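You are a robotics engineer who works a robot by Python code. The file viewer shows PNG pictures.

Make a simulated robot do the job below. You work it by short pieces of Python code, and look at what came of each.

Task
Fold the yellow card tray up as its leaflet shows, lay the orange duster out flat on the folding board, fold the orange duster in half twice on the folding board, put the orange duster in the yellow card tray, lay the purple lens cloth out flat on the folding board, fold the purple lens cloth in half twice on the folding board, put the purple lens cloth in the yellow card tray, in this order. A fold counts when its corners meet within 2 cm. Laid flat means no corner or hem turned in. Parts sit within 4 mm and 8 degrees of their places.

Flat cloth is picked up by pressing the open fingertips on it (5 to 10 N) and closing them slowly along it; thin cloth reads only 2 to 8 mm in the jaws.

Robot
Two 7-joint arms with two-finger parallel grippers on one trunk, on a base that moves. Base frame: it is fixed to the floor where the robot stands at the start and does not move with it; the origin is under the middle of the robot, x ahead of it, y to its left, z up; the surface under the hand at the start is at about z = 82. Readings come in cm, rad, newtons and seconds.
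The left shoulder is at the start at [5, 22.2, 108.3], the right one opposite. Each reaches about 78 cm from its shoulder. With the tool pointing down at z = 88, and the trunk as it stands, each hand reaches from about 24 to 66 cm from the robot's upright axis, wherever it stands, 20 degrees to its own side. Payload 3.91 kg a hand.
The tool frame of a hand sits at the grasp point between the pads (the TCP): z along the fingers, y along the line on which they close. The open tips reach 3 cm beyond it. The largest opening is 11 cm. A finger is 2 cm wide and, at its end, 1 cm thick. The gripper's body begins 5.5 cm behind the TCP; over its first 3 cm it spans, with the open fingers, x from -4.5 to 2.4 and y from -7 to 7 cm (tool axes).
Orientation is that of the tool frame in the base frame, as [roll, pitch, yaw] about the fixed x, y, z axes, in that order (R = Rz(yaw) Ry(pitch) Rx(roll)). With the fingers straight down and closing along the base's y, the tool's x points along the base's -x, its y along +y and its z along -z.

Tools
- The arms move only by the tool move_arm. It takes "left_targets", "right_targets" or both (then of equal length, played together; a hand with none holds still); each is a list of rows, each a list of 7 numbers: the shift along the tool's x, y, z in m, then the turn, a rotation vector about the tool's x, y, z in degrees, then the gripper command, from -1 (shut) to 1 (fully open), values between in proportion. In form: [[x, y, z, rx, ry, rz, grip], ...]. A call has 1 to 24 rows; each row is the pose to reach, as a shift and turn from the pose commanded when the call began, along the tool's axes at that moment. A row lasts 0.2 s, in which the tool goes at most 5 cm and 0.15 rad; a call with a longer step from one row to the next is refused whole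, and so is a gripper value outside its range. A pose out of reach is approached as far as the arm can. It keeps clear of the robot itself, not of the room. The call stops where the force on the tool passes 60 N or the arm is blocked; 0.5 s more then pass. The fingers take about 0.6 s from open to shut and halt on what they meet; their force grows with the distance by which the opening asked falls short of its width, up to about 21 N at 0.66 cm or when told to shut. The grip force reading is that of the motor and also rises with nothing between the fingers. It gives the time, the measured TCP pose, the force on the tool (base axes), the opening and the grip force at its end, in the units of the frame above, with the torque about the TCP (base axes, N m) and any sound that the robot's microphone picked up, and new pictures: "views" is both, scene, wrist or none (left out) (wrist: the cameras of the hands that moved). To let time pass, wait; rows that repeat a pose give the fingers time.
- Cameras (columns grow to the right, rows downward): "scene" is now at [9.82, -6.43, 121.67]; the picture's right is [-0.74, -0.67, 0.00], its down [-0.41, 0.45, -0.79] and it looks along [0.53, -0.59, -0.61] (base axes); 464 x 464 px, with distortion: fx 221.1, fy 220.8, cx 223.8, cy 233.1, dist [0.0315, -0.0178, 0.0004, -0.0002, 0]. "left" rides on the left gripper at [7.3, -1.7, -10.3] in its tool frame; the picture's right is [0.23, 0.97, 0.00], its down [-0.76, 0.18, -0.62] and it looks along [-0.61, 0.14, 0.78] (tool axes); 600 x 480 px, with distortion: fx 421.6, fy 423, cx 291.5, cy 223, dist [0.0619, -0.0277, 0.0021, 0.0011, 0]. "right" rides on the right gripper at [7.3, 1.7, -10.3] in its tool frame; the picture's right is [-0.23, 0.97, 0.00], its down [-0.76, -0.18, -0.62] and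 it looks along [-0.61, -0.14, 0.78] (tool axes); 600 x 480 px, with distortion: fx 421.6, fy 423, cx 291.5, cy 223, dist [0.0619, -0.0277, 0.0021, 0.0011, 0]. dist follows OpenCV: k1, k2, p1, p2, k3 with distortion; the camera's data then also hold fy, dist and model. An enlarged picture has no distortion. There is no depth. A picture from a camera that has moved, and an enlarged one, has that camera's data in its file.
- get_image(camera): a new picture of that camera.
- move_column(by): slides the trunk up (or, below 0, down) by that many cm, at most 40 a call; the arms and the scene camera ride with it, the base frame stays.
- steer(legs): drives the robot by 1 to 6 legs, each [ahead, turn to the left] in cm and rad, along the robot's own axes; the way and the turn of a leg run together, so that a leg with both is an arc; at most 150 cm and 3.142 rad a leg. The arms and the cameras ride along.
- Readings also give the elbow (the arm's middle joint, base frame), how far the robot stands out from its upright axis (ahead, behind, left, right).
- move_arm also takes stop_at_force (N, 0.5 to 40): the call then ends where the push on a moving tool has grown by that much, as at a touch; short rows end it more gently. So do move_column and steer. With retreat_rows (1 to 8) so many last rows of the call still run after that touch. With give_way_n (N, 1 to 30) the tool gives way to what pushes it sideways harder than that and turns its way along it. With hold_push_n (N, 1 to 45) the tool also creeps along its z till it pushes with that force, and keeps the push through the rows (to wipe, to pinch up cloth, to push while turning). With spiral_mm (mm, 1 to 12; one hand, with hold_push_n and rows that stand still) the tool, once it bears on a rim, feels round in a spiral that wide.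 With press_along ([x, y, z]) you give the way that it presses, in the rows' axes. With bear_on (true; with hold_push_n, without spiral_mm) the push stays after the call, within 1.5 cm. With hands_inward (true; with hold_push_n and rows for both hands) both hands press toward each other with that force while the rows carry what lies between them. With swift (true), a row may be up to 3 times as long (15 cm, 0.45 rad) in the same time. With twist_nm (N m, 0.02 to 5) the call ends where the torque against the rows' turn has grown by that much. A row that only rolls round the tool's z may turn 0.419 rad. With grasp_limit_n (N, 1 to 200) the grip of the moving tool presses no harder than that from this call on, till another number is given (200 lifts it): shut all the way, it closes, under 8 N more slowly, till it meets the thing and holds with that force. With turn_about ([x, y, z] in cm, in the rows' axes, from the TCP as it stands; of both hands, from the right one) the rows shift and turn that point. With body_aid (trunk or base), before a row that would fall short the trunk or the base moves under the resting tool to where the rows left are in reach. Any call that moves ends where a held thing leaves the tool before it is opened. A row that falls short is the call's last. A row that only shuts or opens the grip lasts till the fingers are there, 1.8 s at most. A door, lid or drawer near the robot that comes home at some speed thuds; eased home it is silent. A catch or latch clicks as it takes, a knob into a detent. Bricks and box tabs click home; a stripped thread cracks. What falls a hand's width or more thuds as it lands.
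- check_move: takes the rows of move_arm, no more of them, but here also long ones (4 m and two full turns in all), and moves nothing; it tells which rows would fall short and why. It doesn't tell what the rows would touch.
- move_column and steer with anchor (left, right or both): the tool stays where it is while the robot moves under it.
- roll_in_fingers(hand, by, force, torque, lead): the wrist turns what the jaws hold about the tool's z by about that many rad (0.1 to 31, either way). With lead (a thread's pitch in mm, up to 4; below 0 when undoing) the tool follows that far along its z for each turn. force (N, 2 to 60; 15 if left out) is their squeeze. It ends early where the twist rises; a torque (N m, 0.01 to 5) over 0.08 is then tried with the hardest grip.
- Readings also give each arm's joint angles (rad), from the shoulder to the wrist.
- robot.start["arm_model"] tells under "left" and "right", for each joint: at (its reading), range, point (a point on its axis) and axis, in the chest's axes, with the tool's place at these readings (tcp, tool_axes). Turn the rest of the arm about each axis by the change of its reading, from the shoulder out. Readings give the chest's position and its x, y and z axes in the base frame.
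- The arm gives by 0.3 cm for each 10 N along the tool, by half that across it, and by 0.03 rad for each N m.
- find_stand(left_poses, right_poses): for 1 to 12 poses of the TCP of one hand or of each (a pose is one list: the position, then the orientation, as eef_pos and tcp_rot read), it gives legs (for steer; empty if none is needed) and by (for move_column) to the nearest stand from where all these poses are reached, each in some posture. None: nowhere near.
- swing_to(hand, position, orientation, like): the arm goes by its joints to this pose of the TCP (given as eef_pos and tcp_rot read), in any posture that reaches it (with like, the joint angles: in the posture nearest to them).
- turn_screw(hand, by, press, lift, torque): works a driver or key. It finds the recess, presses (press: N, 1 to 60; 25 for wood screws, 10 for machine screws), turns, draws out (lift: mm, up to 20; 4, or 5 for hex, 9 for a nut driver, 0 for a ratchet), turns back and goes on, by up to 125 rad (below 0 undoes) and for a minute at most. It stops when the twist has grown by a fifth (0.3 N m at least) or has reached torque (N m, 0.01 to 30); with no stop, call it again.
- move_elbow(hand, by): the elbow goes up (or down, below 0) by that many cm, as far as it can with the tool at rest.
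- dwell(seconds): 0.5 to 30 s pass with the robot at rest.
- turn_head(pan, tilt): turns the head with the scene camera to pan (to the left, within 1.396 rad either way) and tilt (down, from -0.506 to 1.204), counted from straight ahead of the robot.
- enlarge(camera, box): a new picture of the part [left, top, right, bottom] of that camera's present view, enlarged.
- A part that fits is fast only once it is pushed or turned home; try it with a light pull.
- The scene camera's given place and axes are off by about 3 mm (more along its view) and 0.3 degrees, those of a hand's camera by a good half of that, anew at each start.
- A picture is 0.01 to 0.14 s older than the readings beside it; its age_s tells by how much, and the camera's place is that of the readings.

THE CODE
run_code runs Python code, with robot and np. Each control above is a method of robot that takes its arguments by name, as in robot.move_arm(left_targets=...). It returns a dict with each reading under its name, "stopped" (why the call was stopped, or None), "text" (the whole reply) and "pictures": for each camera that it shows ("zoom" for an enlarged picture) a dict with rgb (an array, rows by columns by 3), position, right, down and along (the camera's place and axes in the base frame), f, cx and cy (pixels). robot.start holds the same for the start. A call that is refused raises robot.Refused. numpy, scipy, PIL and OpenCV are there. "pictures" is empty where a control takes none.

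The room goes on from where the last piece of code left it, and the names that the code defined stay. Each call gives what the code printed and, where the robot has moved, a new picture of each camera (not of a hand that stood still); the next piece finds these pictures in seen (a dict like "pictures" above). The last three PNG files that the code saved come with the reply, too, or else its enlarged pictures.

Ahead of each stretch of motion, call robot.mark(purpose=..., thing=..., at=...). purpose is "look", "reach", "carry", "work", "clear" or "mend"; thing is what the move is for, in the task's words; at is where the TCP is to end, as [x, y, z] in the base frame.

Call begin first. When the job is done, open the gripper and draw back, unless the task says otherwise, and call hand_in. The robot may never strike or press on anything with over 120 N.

Request:
begin()

```text
The code runs in /workdir/runs/start0.
time: 0.0
left_eef_pos: [40.35, -2.17, 115.02]
left_tcp_rot: [-3.14, 0.0, -3.141]
left_wrist_force: [-0.7, 0.8, 0.1]
left_torque: [0.03, -0.01, 0.02]
left_opening: 10.98
left_finger_force: 0.2
left_joint angles: [2.098, 0.093, -1.417, 1.241, -1.114, 1.908, -1.871]
left_elbow: [30.51, 22.87, 123.5]
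right_eef_pos: [27.88, -29.07, 108.7]
right_tcp_rot: [3.141, 0.001, 3.138]
right_wrist_force: [-1.2, 0.2, 0.3]
right_torque: [-0.04, 0.02, 0.02]
right_opening: 10.98
right_finger_force: 0.1
right_joint angles: [-0.065, 2.012, 0.635, 2.171, -0.887, 1.73, -2.323]
right_elbow: [7.51, -48.56, 121.81]
trunk travel left (down, up): [-32.5, 15.7]
robot x, y, heading: [0.17, -0.06, 0.007]
stands out: [44.8, 29.3, 29.4, 55.9]
chest position: [0.0, -0.04, 108.32]
chest axes: [[1.0, 0.0, 0.0], [0.0, 1.0, 0.0], [0.0, 0.0, 1.0]]
head pan, tilt: [-0.834, 0.653]
at 0 s; pictures: scene, right, left
```

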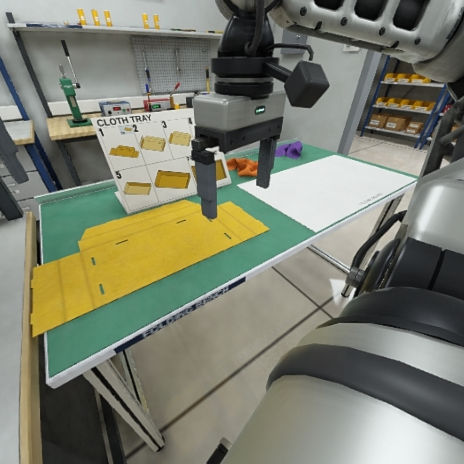

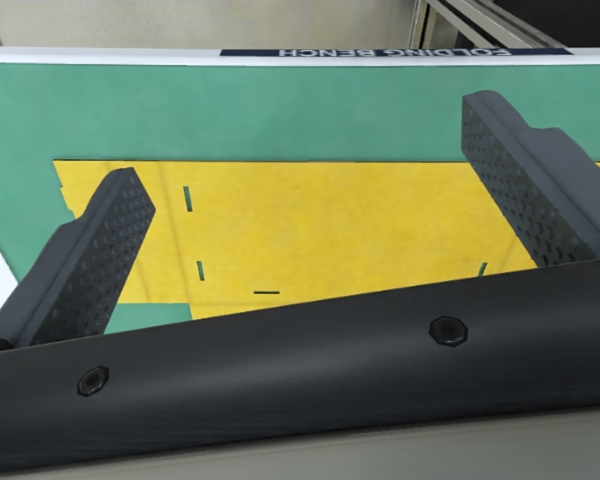

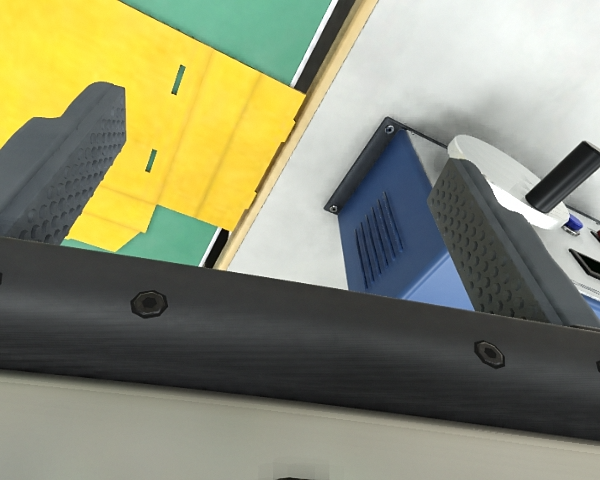

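```python
import json
print(robot.start.keys())
print(robot.start['text'] if 'text' in robot.start else '')
print(robot.start['arm_model'])
for k,p in robot.start['pictures'].items():
    print(k,{a:b for a,b in p.items() if a!='rgb'})
r=robot.enlarge(camera='scene',box=[90,100,240,220])
print(r['text'])
r=robot.enlarge(camera='scene',box=[20,170,280,360])
r=robot.enlarge(camera='scene',box=[215,110,425,260])
```

```text
dict_keys(['stopped', 'text', 'time', 'left_eef_pos', 'left_tcp_rot', 'left_wrist_force', 'left_torque', 'left_opening', 'left_finger_force', 'left_joint angles', 'left_elbow', 'right_eef_pos', 'right_tcp_rot', 'right_wrist_force', 'right_torque', 'right_opening', 'right_finger_force', 'right_joint angles', 'right_elbow', 'trunk travel left (down, up)', 'robot x, y, heading', 'stands out', 'chest position', 'chest axes', 'head pan, tilt', 'pictures', 'arm_model'])
time: 0.0
left_eef_pos: [40.35, -2.17, 115.02]
left_tcp_rot: [-3.14, 0.0, -3.141]
left_wrist_force: [-0.7, 0.8, 0.1]
left_torque: [0.03, -0.01, 0.02]
left_opening: 10.98
left_finger_force: 0.2
left_joint angles: [2.098, 0.093, -1.417, 1.241, -1.114, 1.908, -1.871]
left_elbow: [30.51, 22.87, 123.5]
right_eef_pos: [27.88, -29.07, 108.7]
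right_tcp_rot: [3.141, 0.001, 3.138]
right_wrist_force: [-1.2, 0.2, 0.3]
right_torque: [-0.04, 0.02, 0.02]
right_opening: 10.98
right_finger_force: 0.1
right_joint angles: [-0.065, 2.012, 0.635, 2.171, -0.887, 1.73, -2.323]
right_elbow: [7.51, -48.56, 121.81]
trunk travel left (down, up): [-32.5, 15.7]
robot x, y, heading: [0.17, -0.06, 0.007]
stands out: [44.8, 29.3, 29.4, 55.9]
chest position: [0.0, -0.04, 108.32]
chest axes: [[1.0, 0.0, 0.0], [0.0, 1.0, 0.0], [0.0, 0.0, 1.0]]
head pan, tilt: [-0.834, 0.653]
{'left': {'at': [2.09858, 0.0925, -1.41686, 1.24023, -1.11387, 1.90782, -1.87134], 'range': [[-1.15192, 2.96706], [-0.40143, 2.56563], [-2.56563, 2.56563], [0.03491, 2.51327], [-2.86234, 2.86234], [-2.00713, 2.00713], [-3.00197, 3.00197]], 'point': [[5.0, 15.78, 0.0], [5.0, 22.22, 0.0], [12.68, 23.05, 4.48], [30.6, 23.01, 15.28], [34.82, 15.52, 19.17], [40.32, -2.12, 25.66], [40.32, -2.12, 20.16]], 'axis': [[0.0, -1.0, 0.0], [-0.5036, 0.0, 0.8639], [-0.8603, -0.0924, -0.5014], [0.5099, -0.1526, -0.8466], [-0.2808, 0.9007, -0.3315], [0.9547, 0.2977, 0.0002], [-0.0005, 0.0007, 1.0]], 'slides': [False, False, False, False, False, False, False], 'tcp': [40.33, -2.13, 6.66], 'tool_axes': [[-1.0, -0.0017, -0.0005], [-0.0017, 1.0, -0.0007], [0.0005, -0.0007, -1.0]]}, 'right': {'at': [-0.06545, 2.01184, 0.63617, 2.17102, -0.88628, 1.72962, -2.32234], 'range': [[-1.15192, 2.96706], [-0.40143, 2.56563], [-2.56563, 2.56563], [0.03491, 2.51327], [-2.86234, 2.86234], [-2.00713, 2.00713], [-3.00197, 3.00197]], 'point': [[5.0, -15.78, 0.0], [5.0, -22.22, 0.0], [5.25, -30.3, 3.8], [7.51, -48.63, 13.65], [14.73, -43.2, 16.35], [27.96, -29.1, 19.46], [27.96, -29.1, 13.96]], 'axis': [[0.0, -1.0, 0.0], [-0.9979, 0.0, 0.0654], [0.0279, -0.9043, 0.426], [-0.5453, 0.3434, 0.7647], [0.6756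, 0.7201, 0.1584], [-0.7292, 0.6843, -0.0005], [0.0005, -0.0001, -1.0]], 'slides': [False, False, False, False, False, False, False], 'tcp': [27.97, -29.1, 0.46], 'tool_axes': [[-1.0, 0.002, -0.0005], [0.002, 1.0, -0.0001], [0.0005, -0.0001, -1.0]]}}
scene {'position': array([  9.82,  -6.43, 121.67]), 'right': array([-0.7411, -0.6714,  0.    ]), 'down': array([-0.4074,  0.4497, -0.7949]), 'along': array([ 0.5337, -0.5891, -0.6068]), 'f': 221.1, 'cx': 223.8, 'cy': 233.1, 'fy': 220.8, 'dist': array([ 0.0315, -0.0178,  0.0004, -0.0002,  0.    ]), 'model': 'radial', 'age_s': 0.043}
right {'position': array([ 20.59, -27.38, 119.24]), 'right': array([2.281e-01, 9.736e-01, 6.000e-04]), 'down': array([ 0.7612, -0.1788,  0.6234]), 'along': array([ 0.607 , -0.1417, -0.7819]), 'f': 421.6, 'cx': 291.5, 'cy': 223.0, 'fy': 423.0, 'dist': array([ 0.0619, -0.0277,  0.0021,  0.0011,  0.    ]), 'model': 'radial', 'age_s': 0.042}
left {'position': array([ 32.95,  -3.82, 125.38]), 'right': array([-0.2286,  0.9735, -0.0014]), 'down': array([0.7618, 0.1799, 0.6223]), 'along': array([ 0.6061,  0.1412, -0.7828]), 'f': 421.6, 'cx': 291.5, 'cy': 223.0, 'fy': 423.0, 'dist': array([ 0.0619, -0.0277,  0.0021,  0.0011,  0.    ]), 'model': 'radial', 'age_s': 0.021}
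3.12 times; it has an f, cx and cy of its own
at 0 s; pictures: 002_zoom.png, 003_zoom.png, 004_zoom.png
```

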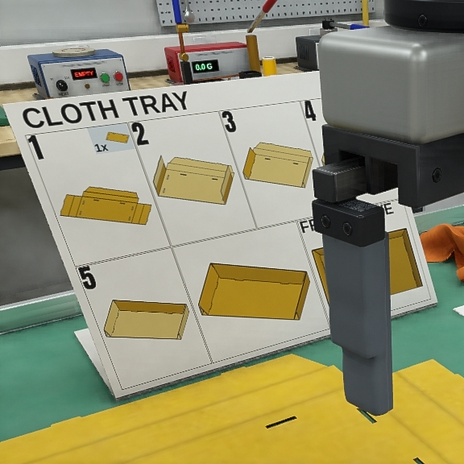

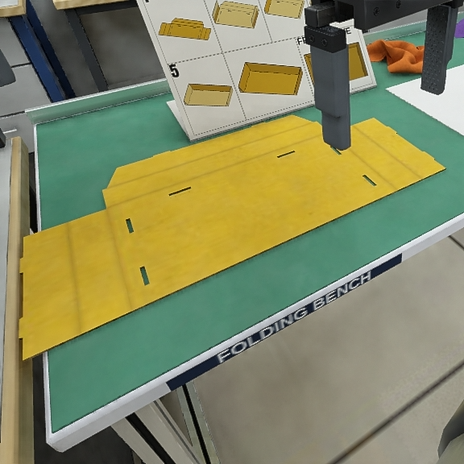

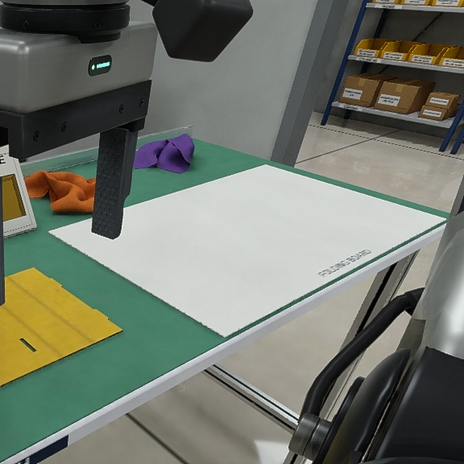

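```python
from PIL import Image
import cv2
def save(img,name,scale=1):
    im=Image.fromarray(np.asarray(img).astype(np.uint8))
    if scale!=1: im=im.resize((int(im.width*scale),int(im.height*scale)),Image.LANCZOS)
    im.save(name)
def zoom(cam,box,name=None,scale=2):
    r=robot.enlarge(camera=cam,box=box)
    p=r['pictures']['zoom']
    if name: save(p['rgb'],name,scale)
    return p
zoom('scene',[100,125,175,200],'a.png')
zoom('scene',[135,120,200,185],'b.png')
zoom('scene',[150,150,235,215],'c.png')
```

```text
at 0 s; pictures: a.png, b.png, c.png
```

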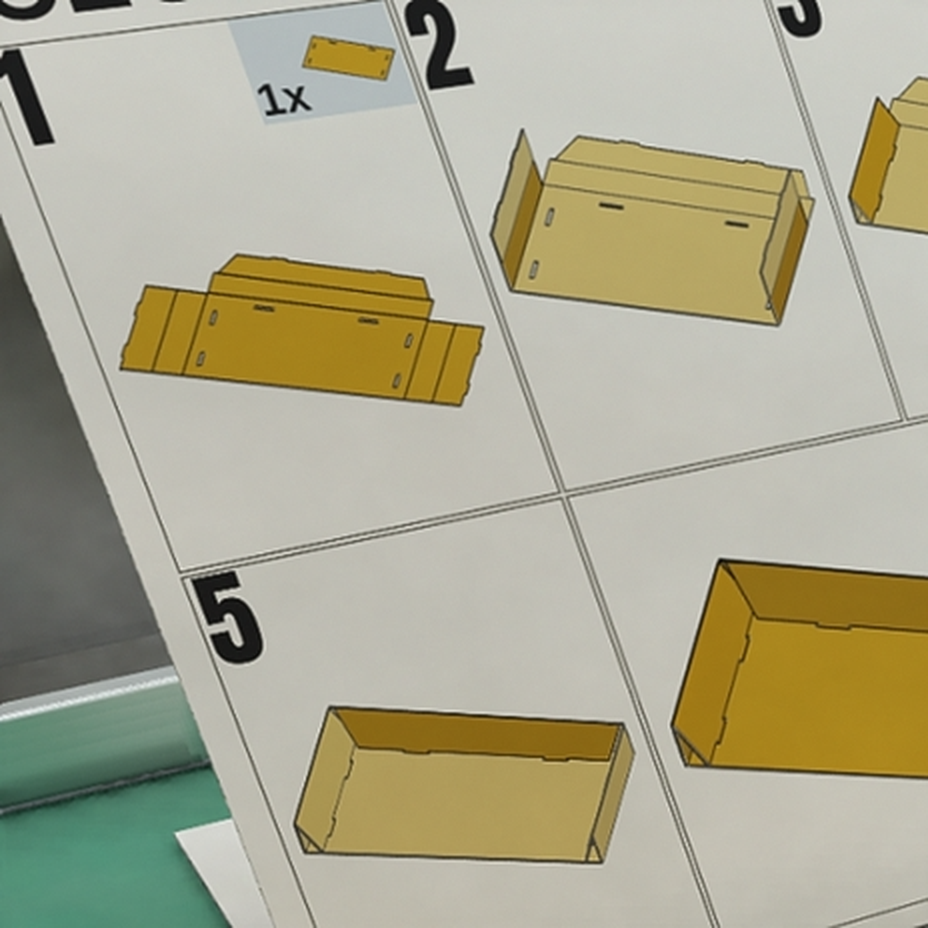

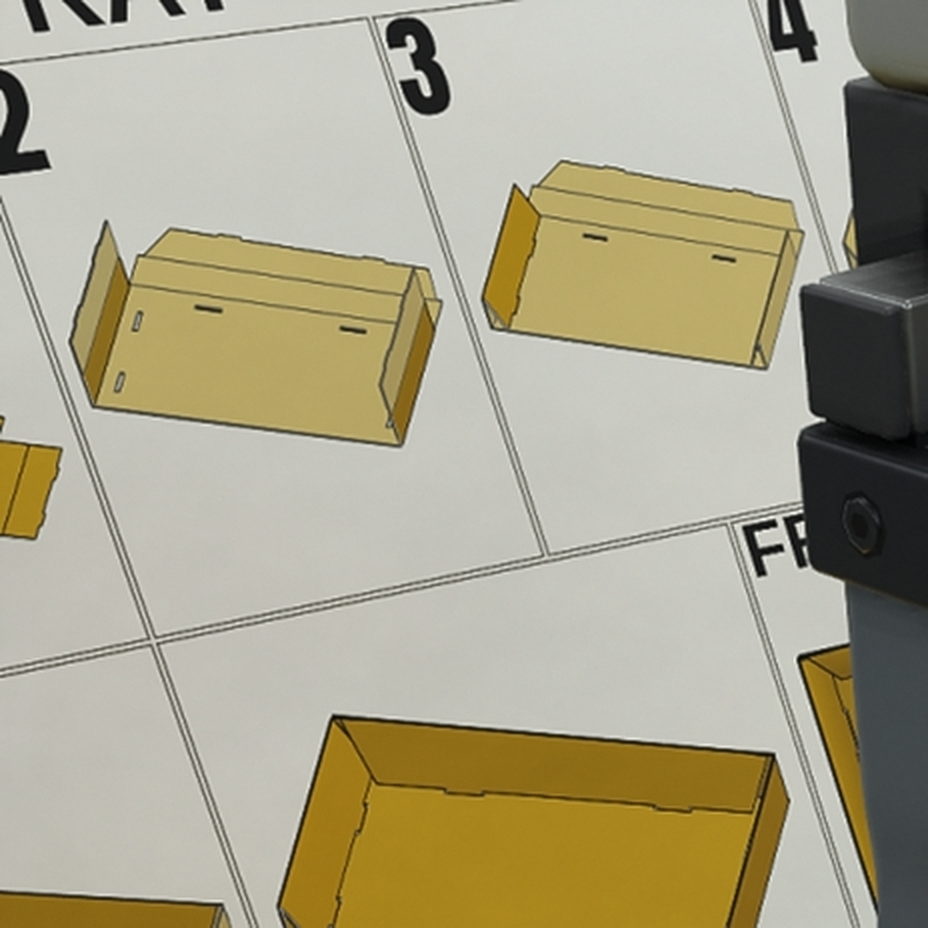

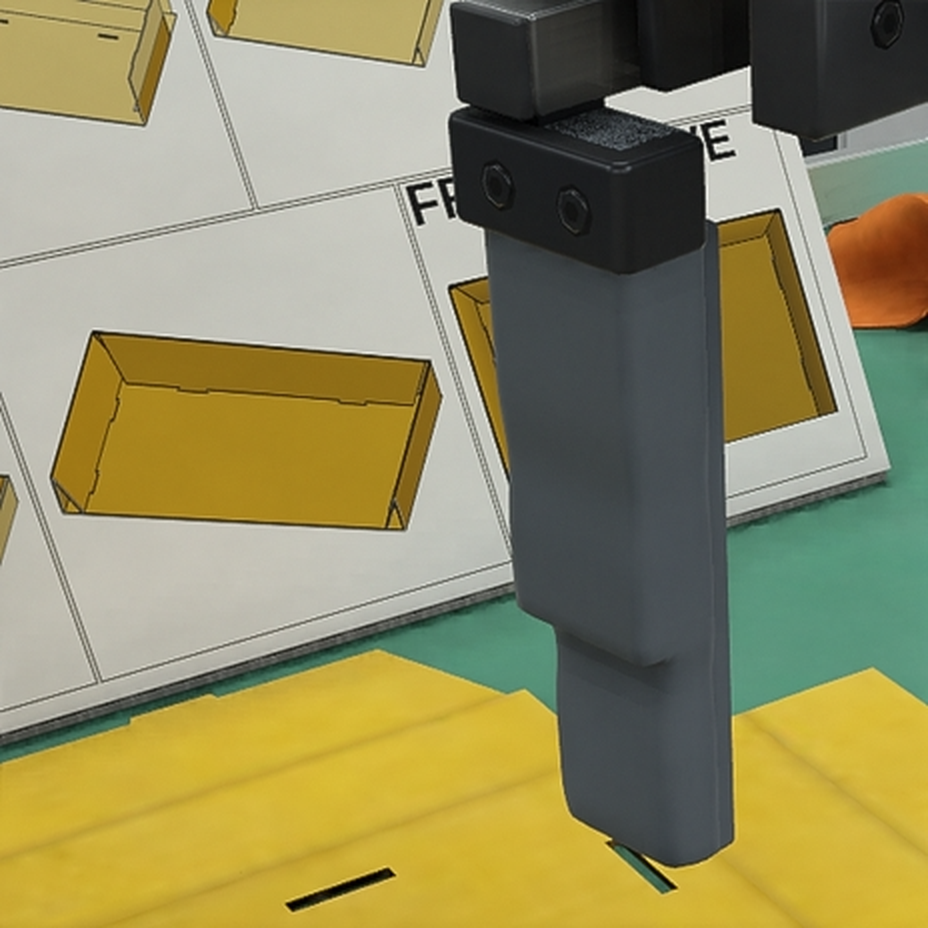

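```python
from scipy.spatial.transform import Rotation as Rot
def camK(p):
    f=p['f']; fy=p.get('fy',f)
    K=np.array([[f,0,p['cx']],[0,fy,p['cy']],[0,0,1.]])
    d=np.array(p.get('dist',np.zeros(5)),float) if p.get('dist',None) is not None else np.zeros(5)
    R=np.array([p['right'],p['down'],p['along']],float)
    return K,d,R,np.array(p['position'],float)
def proj(p,P):
    K,d,R,c=camK(p); P=np.atleast_2d(np.array(P,float))
    X=(P-c)@R.T
    x=X[:,0]/X[:,2]; y=X[:,1]/X[:,2]; r2=x*x+y*y
    k=1+d[0]*r2+d[1]*r2**2+d[4]*r2**3
    xd=x*k+2*d[2]*x*y+d[3]*(r2+2*x*x); yd=y*k+d[2]*(r2+2*y*y)+2*d[3]*x*y
    uv=np.stack([K[0,0]*xd+K[0,2],K[1,1]*yd+K[1,2]],1)
    uv[(X[:,2]<=0)|(r2>3.2)]=-1e4
    return uv
def ray(p,uv):
    K,d,R,c=camK(p)
    n=cv2.undistortPoints(np.array(uv,float).reshape(-1,1,2),K,d).reshape(-1,2)
    v=np.c_[n,np.ones(len(n))]@R
    return c,v/np.linalg.norm(v,axis=1,keepdims=True)
def onz(p,uv,z):
    c,v=ray(p,uv); t=(z-c[2])/v[:,2]
    return c+v*t[:,None]
def tri(lst):
    A=np.zeros((3,3));b=np.zeros(3);rs=[]
    for p,uv in lst:
        c,v=ray(p,uv); v=v[0]; M=np.eye(3)-np.outer(v,v); A+=M;b+=M@c; rs.append((M,c))
    X=np.linalg.solve(A,b)
    return X,[np.linalg.norm(M@(X-c)) for M,c in rs]
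def ortho(p,x0,x1,y0,y1,z,s=12,grid=5,name=None):
    # picture: up = +x, left = +y
    H=int((x1-x0)*s);W=int((y1-y0)*s)
    xs=x1-(np.arange(H)+.5)/s; ys=y1-(np.arange(W)+.5)/s
    XX,YY=np.meshgrid(xs,ys,indexing='ij')
    uv=proj(p,np.stack([XX.ravel(),YY.ravel(),np.full(XX.size,z)],1)).astype(np.float32)
    im=cv2.remap(np.ascontiguousarray(p['rgb']).astype(np.uint8),uv[:,0].reshape(H,W),uv[:,1].reshape(H,W),cv2.INTER_CUBIC)
    if grid:
        o=im.copy()
        for x in np.arange(np.ceil(x0/grid)*grid,x1,grid):
            r=int((x1-x)*s); cv2.line(o,(0,r),(W,r),(0,0,255),1)
        for y in np.arange(np.ceil(y0/grid)*grid,y1,grid):
            c=int((y1-y)*s); cv2.line(o,(c,0),(c,H),(0,0,255),1)
        im=cv2.addWeighted(im,.75,o,.25,0)
        for x in np.arange(np.ceil(x0/grid)*grid,x1,grid):
            r=int((x1-x)*s); cv2.putText(im,'%g'%x,(2,r-2),0,.4,(255,0,0),1)
        for y in np.arange(np.ceil(y0/grid)*grid,y1,grid):
            c=int((y1-y)*s); cv2.putText(im,'%g'%y,(c+2,12),0,.4,(255,0,0),1)
    if name: save(im,name)
    return im
P0=robot.start['pictures']
ortho(P0['scene'],10,80,-130,10,82,s=8,name='a.png')
ortho(P0['right'],20,70,-70,10,82,s=12,name='b.png')
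ortho(P0['left'],20,70,-70,10,82,s=12,name='c.png')
```

```text
at 0 s; pictures: a.png, b.png, c.png
```

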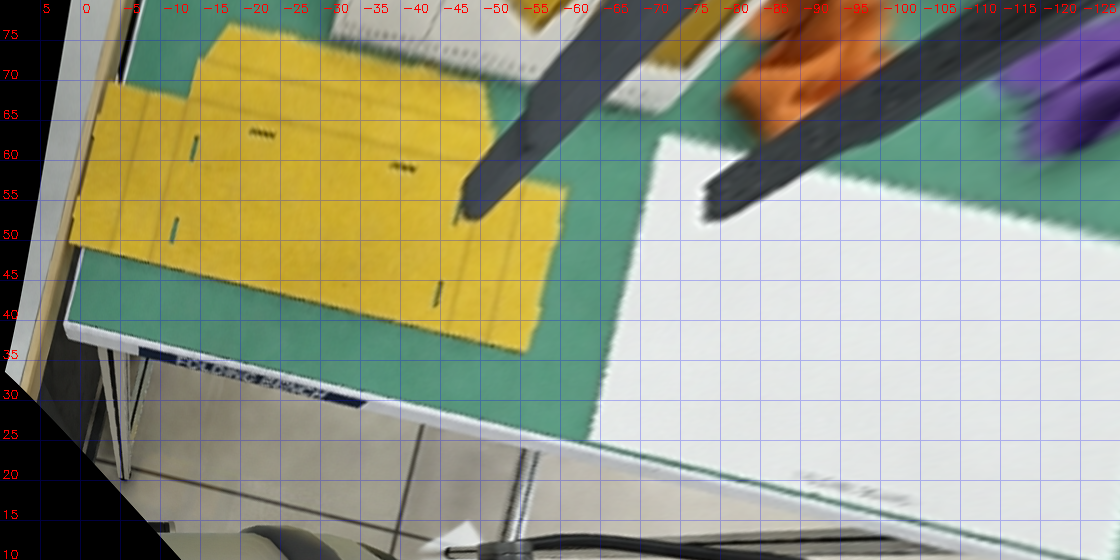

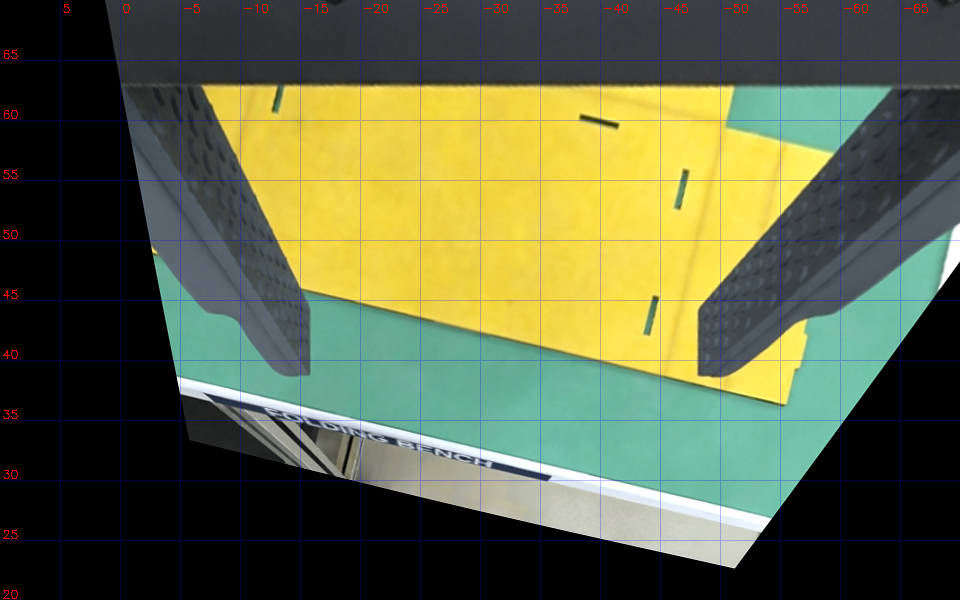

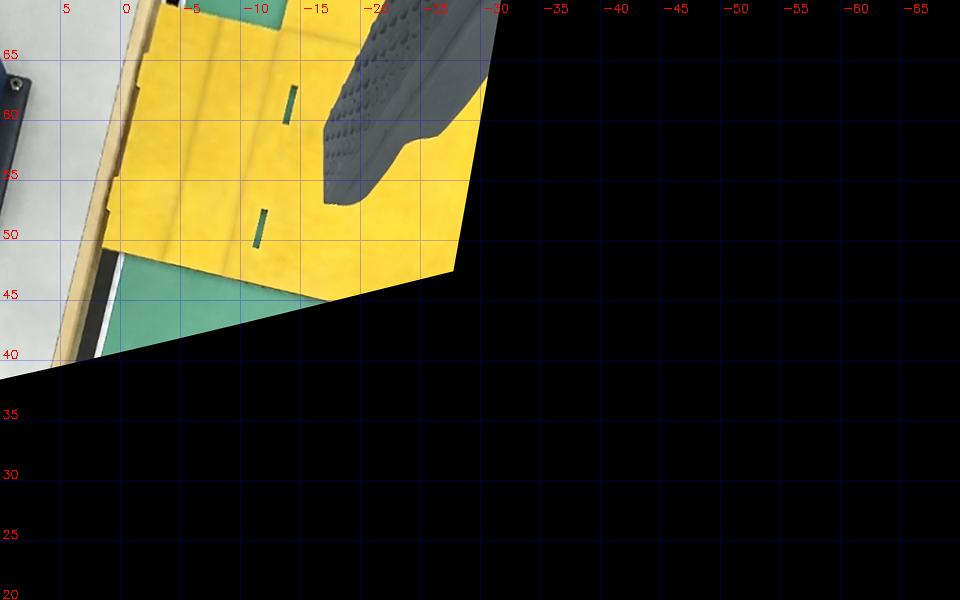

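```python
zL=zoom('left',[60,0,330,270],'a.png',1.5)
zR=zoom('right',[30,130,330,340],'b.png',1.5)
zS=zoom('scene',[15,230,135,350],'c.png',2)
print(zL['rgb'].shape,zR['rgb'].shape,zS['rgb'].shape)
```

```text
(479, 600, 3) (479, 600, 3) (464, 464, 3)
at 0 s; pictures: a.png, b.png, c.png
```

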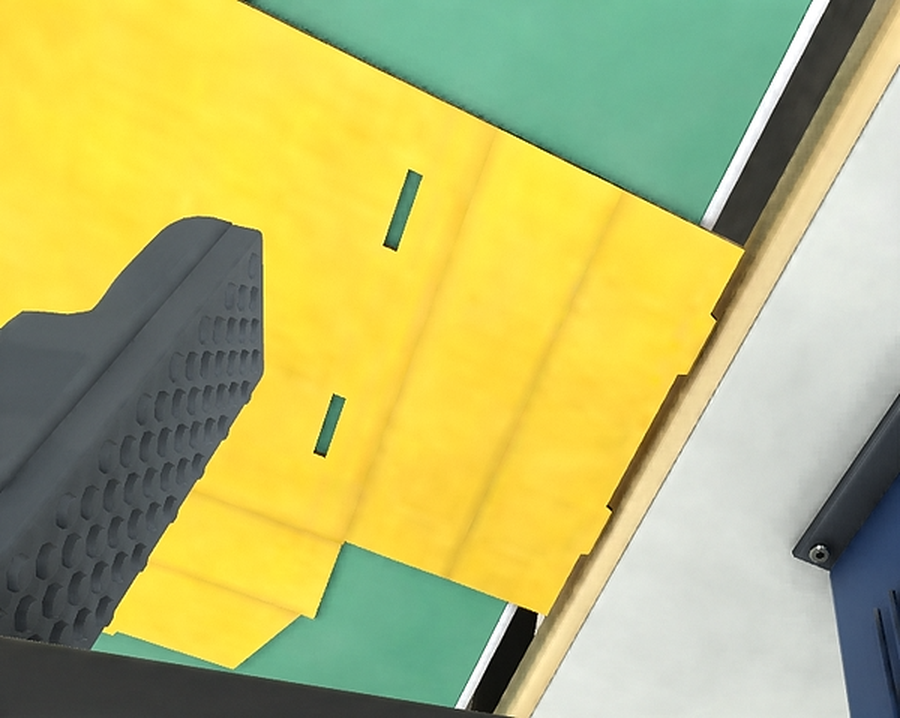

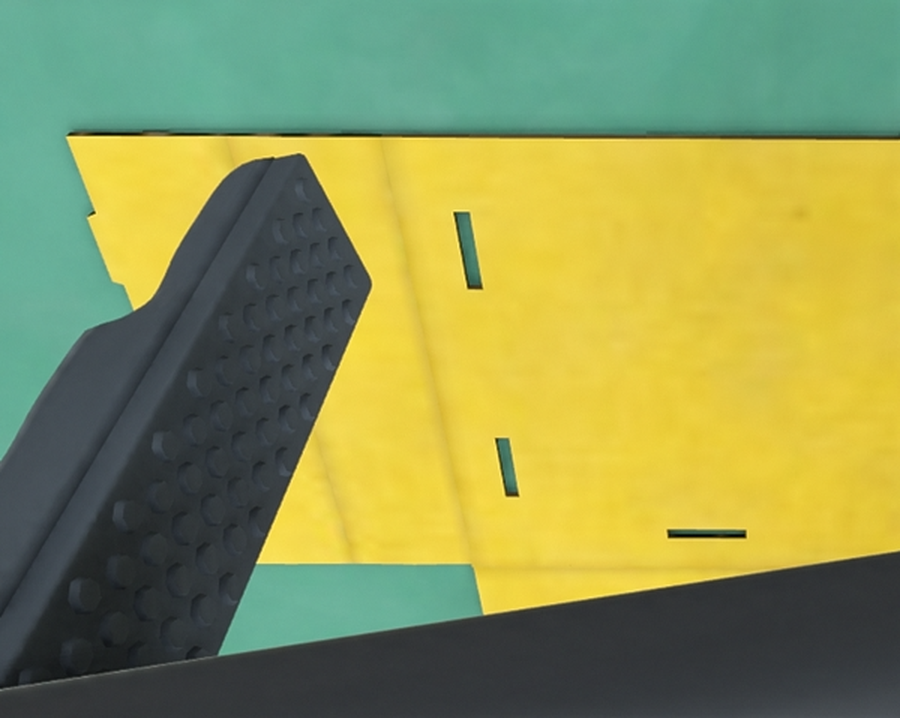

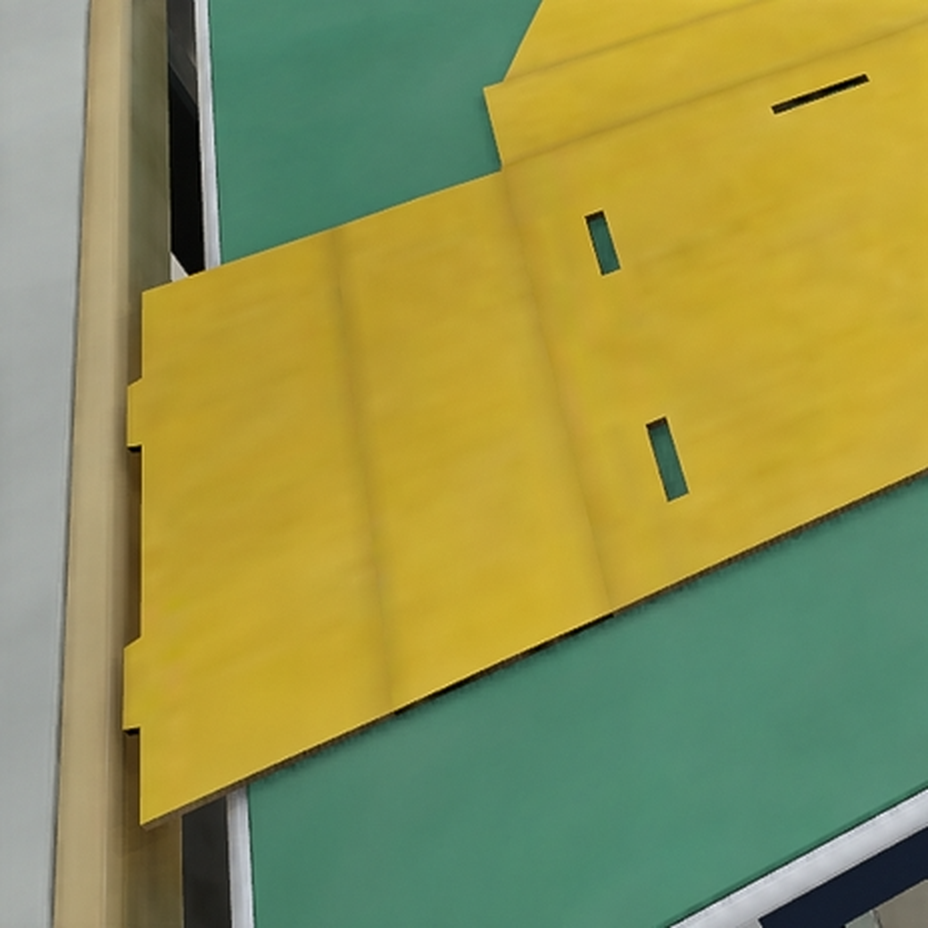

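```python
def S(uv,s): return (np.array(uv,float)+.5)/s-.5
for n,a,b in [('nearL',(745,251),(141,823)),('farL',(545,614),(142,292)),('inner',(346,541),(501,172)),('backw',(316,618),(484,88)),('slot1 n',(415,172),(678,496)),('slot1 f',(390,248),(656,420)),('slot2 n',(339,396),(611,272)),('slot2 f',(320,456),(595,214))]:
    print(n,np.round(tri([(zL,S(a,1.5)),(zS,S(b,2))])[0],2),np.round(tri([(zL,S(a,1.5)),(zS,S(b,2))])[1],2))
zS2=zoom('scene',[190,170,290,270],'a.png',2)
zR2=zoom('right',[330,150,600,330],'b.png',1.5)
zS3=zoom('scene',[70,180,200,290],'c.png',2)
```

```text
nearL [49.45  1.44 82.12] [0.13 0.13]
farL [69.79 -3.52 81.91] [0.09 0.09]
inner [ 67.84 -13.41  81.51] [0.11 0.11]
backw [ 73.09 -14.76  81.49] [0.16 0.16]
slot1 n [ 49.32 -11.34  82.11] [0.06 0.06]
slot1 f [ 52.58 -12.12  81.98] [0.08 0.08]
slot2 n [ 59.8  -13.87  81.83] [0.06 0.06]
slot2 f [ 63.27 -14.7   81.54] [0.09 0.09]
at 0 s; pictures: a.png, b.png, c.png
```

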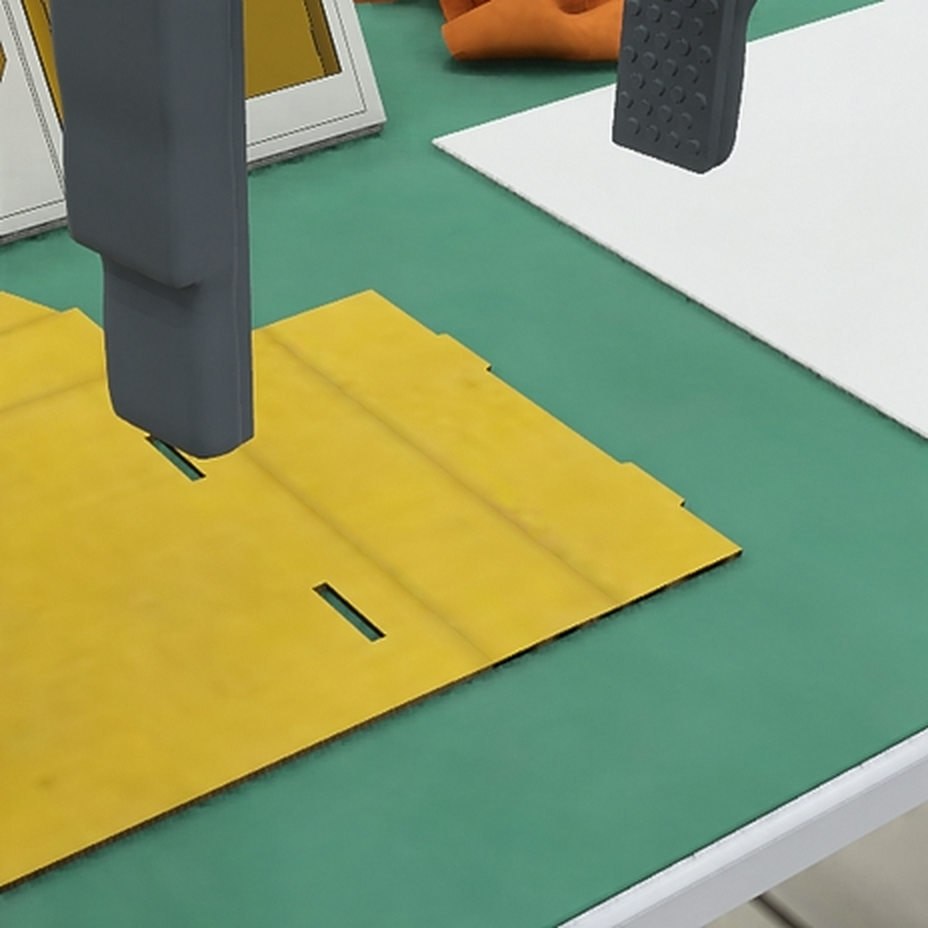

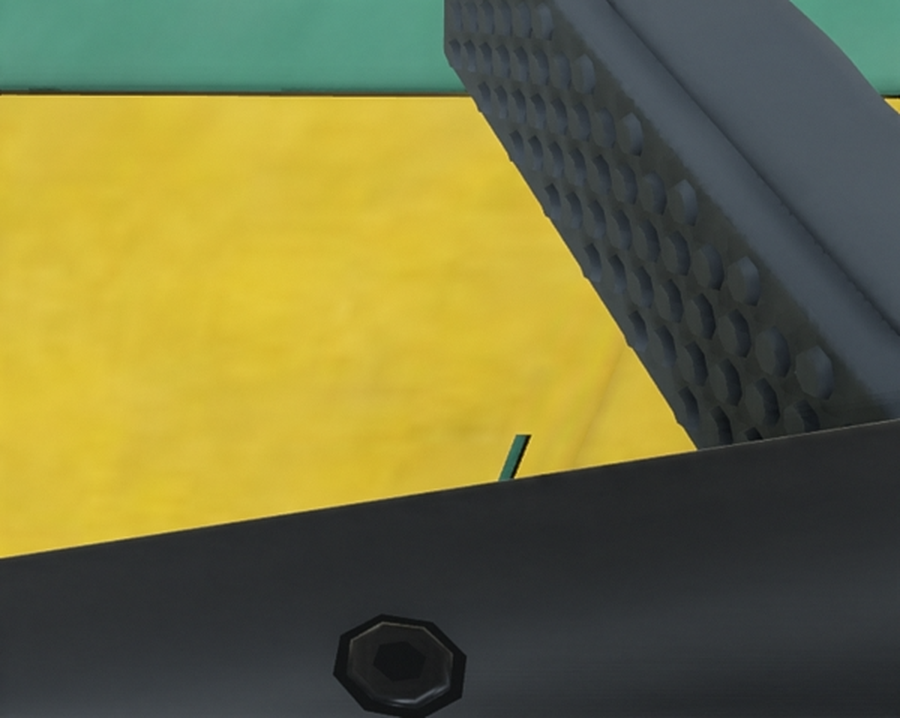

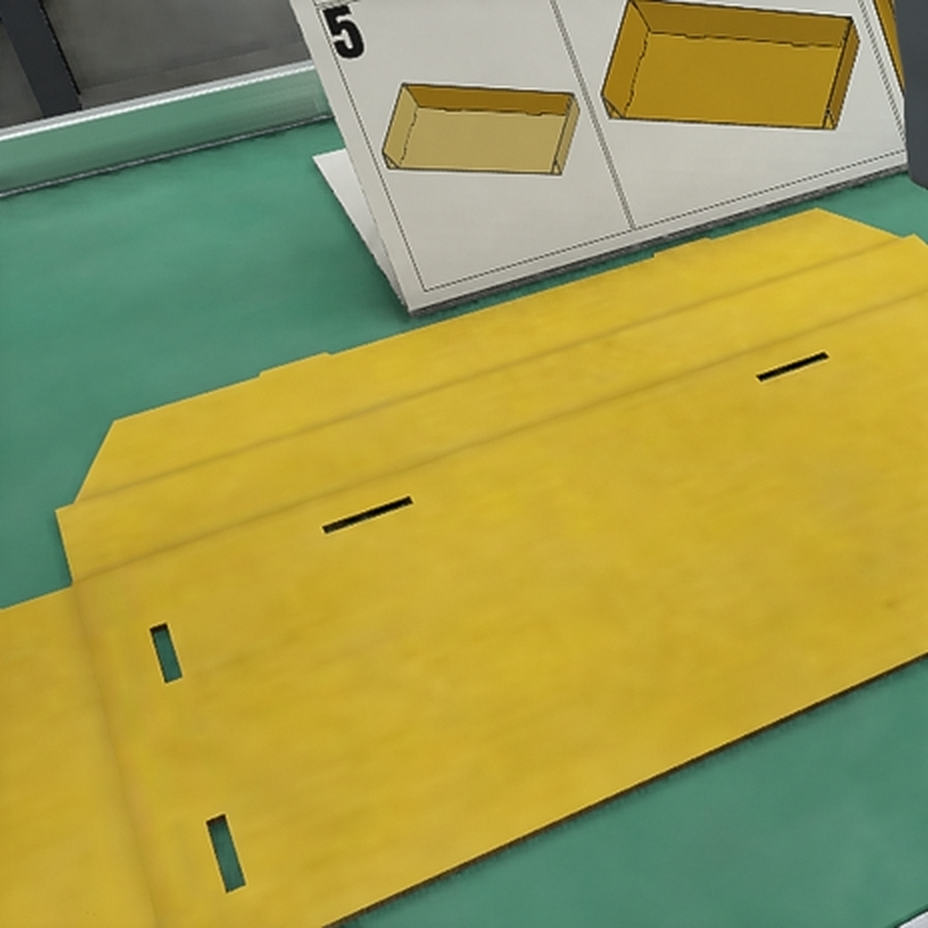

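```python
for n,a,b in [('nearR',(67,137),(742,549)),('s n',(461,212),(378,638)),('s f',(475,289),(320,586)),('s2 n',(503,438),(198,478))]:
    X,e=tri([(zR,S(a,1.5)),(zS2,S(b,2))]);print(n,np.round(X,2),np.round(e,2))
for n,a,b in [('bs r',(668,534),(827,355)),('bs l',(746,534),(759,378))]:
    X,e=tri([(zR,S(a,1.5)),(zS3,S(b,2))]);print(n,np.round(X,2),np.round(e,2))
zc=82.15
A=onz(zL,S((745,251),1.5),zc)[0];B=onz(zR,S((67,137),1.5),zc)[0]
print(A,B,np.linalg.norm(A-B))
ey=(A-B);ey[2]=0;ey/=np.linalg.norm(ey);ex=np.array([ey[1],-ey[0],0]);O=(A+B)/2
print('O',O,'yaw',np.degrees(np.arctan2(ex[1],ex[0])))
def tc(P): return np.round([(P-O)@ex,(P-O)@ey],2)
for p,s,pts in [(zL,1.5,dict(farL=(545,614),inner=(346,541),backw=(316,618),backf=(303,615),backtip=(234,668),s1n=(415,172),s1f=(390,248),s1a=(409,170),s1b=(422,175),s2n=(339,396),s2f=(320,456),c1n=(496,127),c2n=(623,190),c2f=(451,580),t1a=(717,319),t1b=(686,376),t1c=(711,314),t2a=(612,512),t2b=(589,555),bedge=(703,227),bedge2=(712,231),bedgef=(508,601),nt=(745,246))),
  (zR,1.5,dict(sn=(461,212),sf=(475,289),s2n=(503,438),s2f=(512,496),bsr=(668,534),bsl=(746,534),inner=(472,565),c1=(382,139),c2=(225,138),c2f=(354,563),t1=(87,216),t2=(112,283))),
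  (zS3,2,dict(tipL=(114,420),tipR=(819,208),wL=(56,509),wR=(915,235),t1=(260,372),t1b=(327,352),t2=(655,253),t2b=(708,238),bs1=(324,530),bs1b=(411,499),leafL=(410,314),leafR=(905,172),inner=(73,583))),
  (zS2,2,dict(farR=(372,290),nearR=(742,549),board=(433,141),board2=(926,436),leaf=(386,124),front=(560,925),front2=(925,730)))]:
    print({k:tuple(tc(onz(p,S(v,s),zc)[0])) for k,v in pts.items()})
```

```text
nearR [ 35.99 -55.55  82.08] [0.34 0.34]
s n [ 41.38 -43.67  82.63] [0.35 0.35]
s f [ 44.46 -44.39  82.7 ] [0.41 0.41]
s2 n [ 51.26 -45.85  83.  ] [0.41 0.41]
bs r [ 57.6  -41.05  83.25] [0.47 0.47]
bs l [ 58.26 -37.91  83.33] [0.45 0.45]
[49.42231066  1.56150758 82.15      ] [ 36.2752472  -55.36713524  82.15      ] 58.42701131416921
O [ 42.84877893 -26.90281383  82.15      ] yaw -13.003870441094369
{'farL': (np.float64(20.76), np.float64(28.88)), 'inner': (np.float64(20.74), np.float64(18.89)), 'backw': (np.float64(26.02), np.float64(18.81)), 'backf': (np.float64(26.12), np.float64(18.18)), 'backtip': (np.float64(31.2), np.float64(15.87)), 's1n': (np.float64(2.77), np.float64(16.69)), 's1f': (np.float64(6.04), np.float64(16.69)), 's1a': (np.float64(2.79), np.float64(16.46)), 's1b': (np.float64(2.76), np.float64(16.96)), 's2n': (np.float64(13.35), np.float64(16.6)), 's2f': (np.float64(16.67), np.float64(16.62)), 'c1n': (np.float64(-0.12), np.float64(18.86)), 'c2n': (np.float64(-0.07), np.float64(23.96)), 'c2f': (np.float64(20.78), np.float64(24.05)), 't1a': (np.float64(3.04), np.float64(29.51)), 't1b': (np.float64(5.93), np.float64(29.49)), 't1c': (np.float64(2.96), np.float64(29.19)), 't2a': (np.float64(13.7), np.float64(29.44)), 't2b': (np.float64(16.45), np.float64(29.43)), 'bedge': (np.float64(-0.13), np.float64(27.31)), 'bedge2': (np.float64(-0.14), np.float64(27.7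)), 'bedgef': (np.float64(20.79), np.float64(26.96)), 'nt': (np.float64(-0.18), np.float64(29.12))}
{'sn': (np.float64(3.01), np.float64(-16.65)), 'sf': (np.float64(6.34), np.float64(-16.67)), 's2n': (np.float64(13.76), np.float64(-16.69)), 's2f': (np.float64(17.06), np.float64(-16.78)), 'bsr': (np.float64(19.4), np.float64(-10.47)), 'bsl': (np.float64(19.41), np.float64(-7.15)), 'inner': (np.float64(21.35), np.float64(-19.1)), 'c1': (np.float64(0.11), np.float64(-18.81)), 'c2': (np.float64(0.06), np.float64(-24.0)), 'c2f': (np.float64(21.2), np.float64(-24.2)), 't1': (np.float64(3.13), np.float64(-29.62)), 't2': (np.float64(6.03), np.float64(-29.71))}
{'tipL': (np.float64(31.01), np.float64(15.57)), 'tipR': (np.float64(30.61), np.float64(-16.94)), 'wL': (np.float64(25.85), np.float64(18.41)), 'wR': (np.float64(25.42), np.float64(-19.58)), 't1': (np.float64(31.27), np.float64(9.76)), 't1b': (np.float64(31.23), np.float64(6.96)), 't2': (np.float64(31.11), np.float64(-8.34)), 't2b': (np.float64(30.99), np.float64(-11.05)), 'bs1': (np.float64(18.59), np.float64(10.18)), 'bs1b': (np.float64(18.6), np.float64(6.9)), 'leafL': (np.float64(32.31), np.float64(3.04)), 'leafR': (np.float64(31.54), np.float64(-22.45)), 'inner': (np.float64(20.72), np.float64(18.52))}
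{'farR': (np.float64(20.09), np.float64(-29.77)), 'nearR': (np.float64(-0.59), np.float64(-29.57)), 'board': (np.float64(29.38), np.float64(-39.89)), 'board2': (np.float64(0.58), np.float64(-39.6)), 'leaf': (np.float64(31.99), np.float64(-39.23)), 'front': (np.float64(-9.91), np.float64(-13.98)), 'front2': (np.float64(-10.07), np.float64(-27.66))}
at 0 s; pictures: none, as the robot has not moved
```

```python
zA=zoom('scene',[215,125,315,205],'a.png',2)
zB=zoom('scene',[20,280,220,464],'b.png',2)
zC=zoom('scene',[280,130,440,330],'c.png',2)
```

```text
at 0 s; pictures: a.png, b.png, c.png
```

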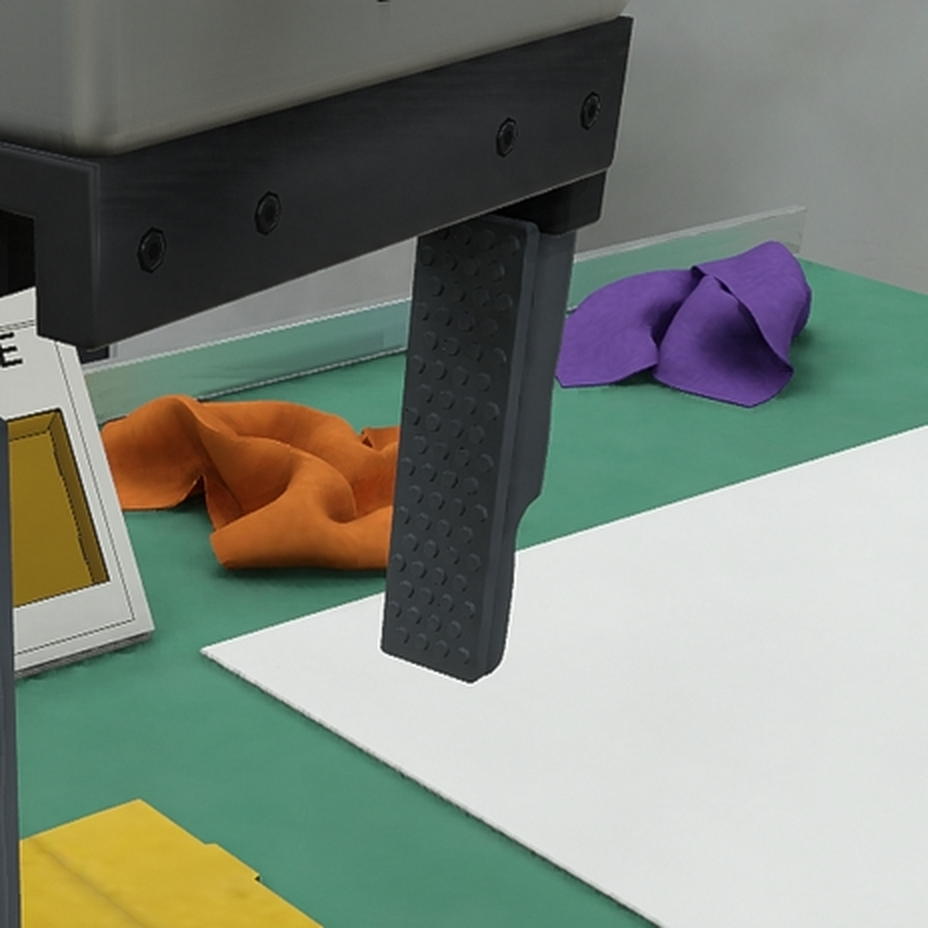

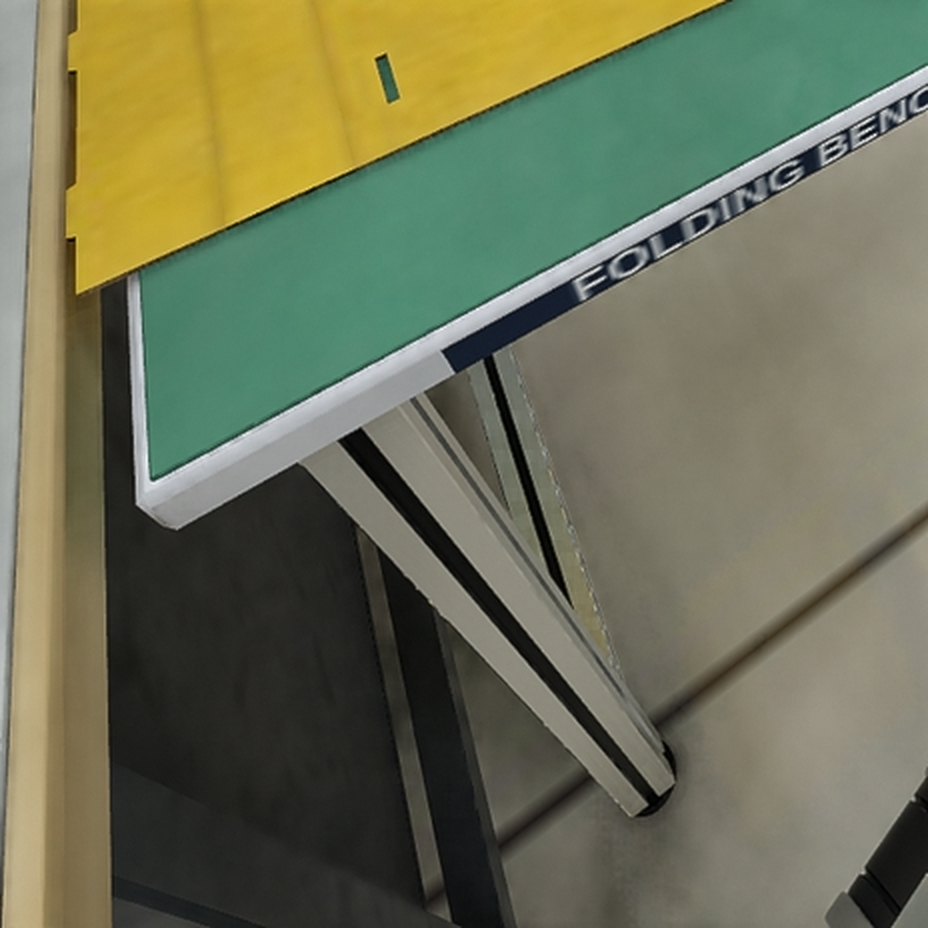

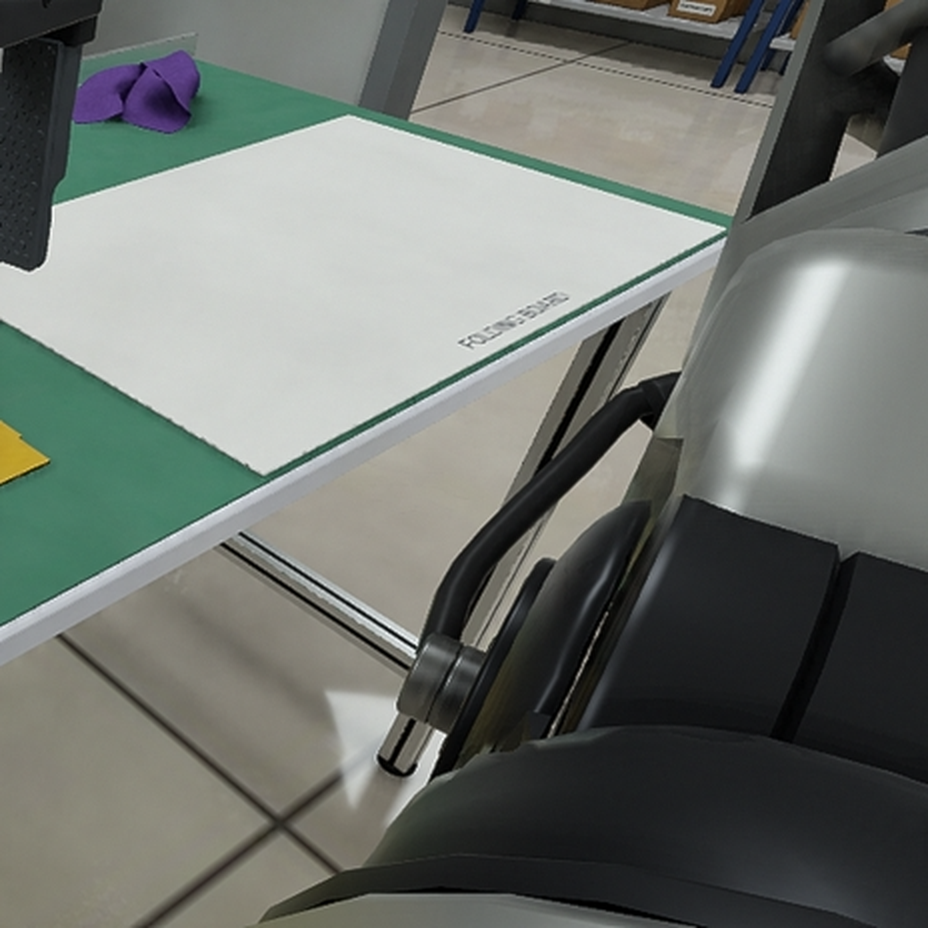

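```python
print('leg L',tc(onz(zB,S((650,795),2),0.5)[0]),'leg R',tc(onz(zC,S((397,768),2),0.5)[0]))
print('bench corner',tc(onz(zB,S((138,503),2),81.8)[0]))
for n,q in dict(nl=(265,474),nr=(727,229),fr=(349,114)).items(): print('board',n,tc(onz(zC,S(q,2),82.2)[0]))
print('board fl',tc(onz(zA,S((201,651),2),82.2)[0]))
for n,q in dict(o1=(222,570),o2=(120,510),o3=(385,568),p1=(560,386),p2=(753,407),p3=(808,325),back1=(100,420),back2=(800,255)).items(): print(n,tc(onz(zA,S(q,2),82)[0]))
# neighbour edge: planes from two cameras
def plane(p,a,b):
    c,v=ray(p,[a,b]); n=np.cross(v[0],v[1]); n/=np.linalg.norm(n); return n,n@c
def line_at_u(pl1,pl2,u):
    X=np.linalg.solve(np.array([pl1[0],pl2[0],ex]),[pl1[1],pl2[1],u+O@ex]); return tc(X),X[2].round(2)
pa=plane(zL,S((530,716),1.5),S((899,70),1.5)); pb=plane(zS,S((90,2),2),S((52,926),2))
print('mat edge',line_at_u(pa,pb,0),line_at_u(pa,pb,20))
pa=plane(zL,S((458,708),1.5),S((812,2),1.5)); pb=plane(zS,S((208,2),2),S((255,926),2))
print('bench mat edge',line_at_u(pa,pb,0),line_at_u(pa,pb,20))
for z in (76,78,80,82):
    print(z,'wood edge from left cam',tc(onz(zL,S((878,2),1.5),z)[0]),tc(onz(zL,S((497,712),1.5),z)[0]),'mat edge',tc(onz(zL,S((899,70),1.5),z)[0]), 'scene mat',tc(onz(zS,S((52,926),2),z)[0]),'scene wood top',tc(onz(zS,S((108,926),2),z)[0]),'wood bottom',tc(onz(zS,S((184,926),2),z)[0]))
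```

```text
leg L [-6.38 22.66] leg R [  -7.24 -104.84]
bench corner [-9.74 27.49]
board nl [ -9.47 -39.66]
board nr [ -10.12 -106.31]
board fr [  29.23 -106.87]
board fl [ 29.21 -39.75]
o1 [ 36.03 -46.24]
o2 [ 44.92 -46.63]
o3 [ 31.77 -52.78]
p1 [ 45.7  -78.52]
p2 [ 36.93 -84.89]
p3 [ 45.06 -99.44]
back1 [ 56.25 -53.39]
back2 [  55.58 -111.35]
mat edge (array([ 0.  , 31.41]), np.float64(80.44)) (array([20.  , 31.31]), np.float64(80.09))
bench mat edge (array([-0.  , 27.44]), np.float64(80.57)) (array([20.  , 27.53]), np.float64(79.63))
76 wood edge from left cam [-9.15 30.52] [34.32 30.29] mat edge [-7.39 32.6 ] scene mat [ 3.8  33.45] scene wood top [ 2.97 32.26] wood bottom [ 1.84 30.65]
78 wood edge from left cam [-9.38 30.11] [32.33 29.89] mat edge [-7.69 32.1 ] scene mat [ 2.02 32.54] scene wood top [ 1.23 31.4 ] wood bottom [ 0.15 29.85]
80 wood edge from left cam [-9.61 29.69] [30.34 29.48] mat edge [-7.99 31.6 ] scene mat [ 0.24 31.62] scene wood top [-0.51 30.53] wood bottom [-1.54 29.06]
82 wood edge from left cam [-9.84 29.27] [28.35 29.08] mat edge [-8.3 31.1] scene mat [-1.54 30.7 ] scene wood top [-2.25 29.67] wood bottom [-3.23 28.27]
at 0 s; pictures: none, as the robot has not moved
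```

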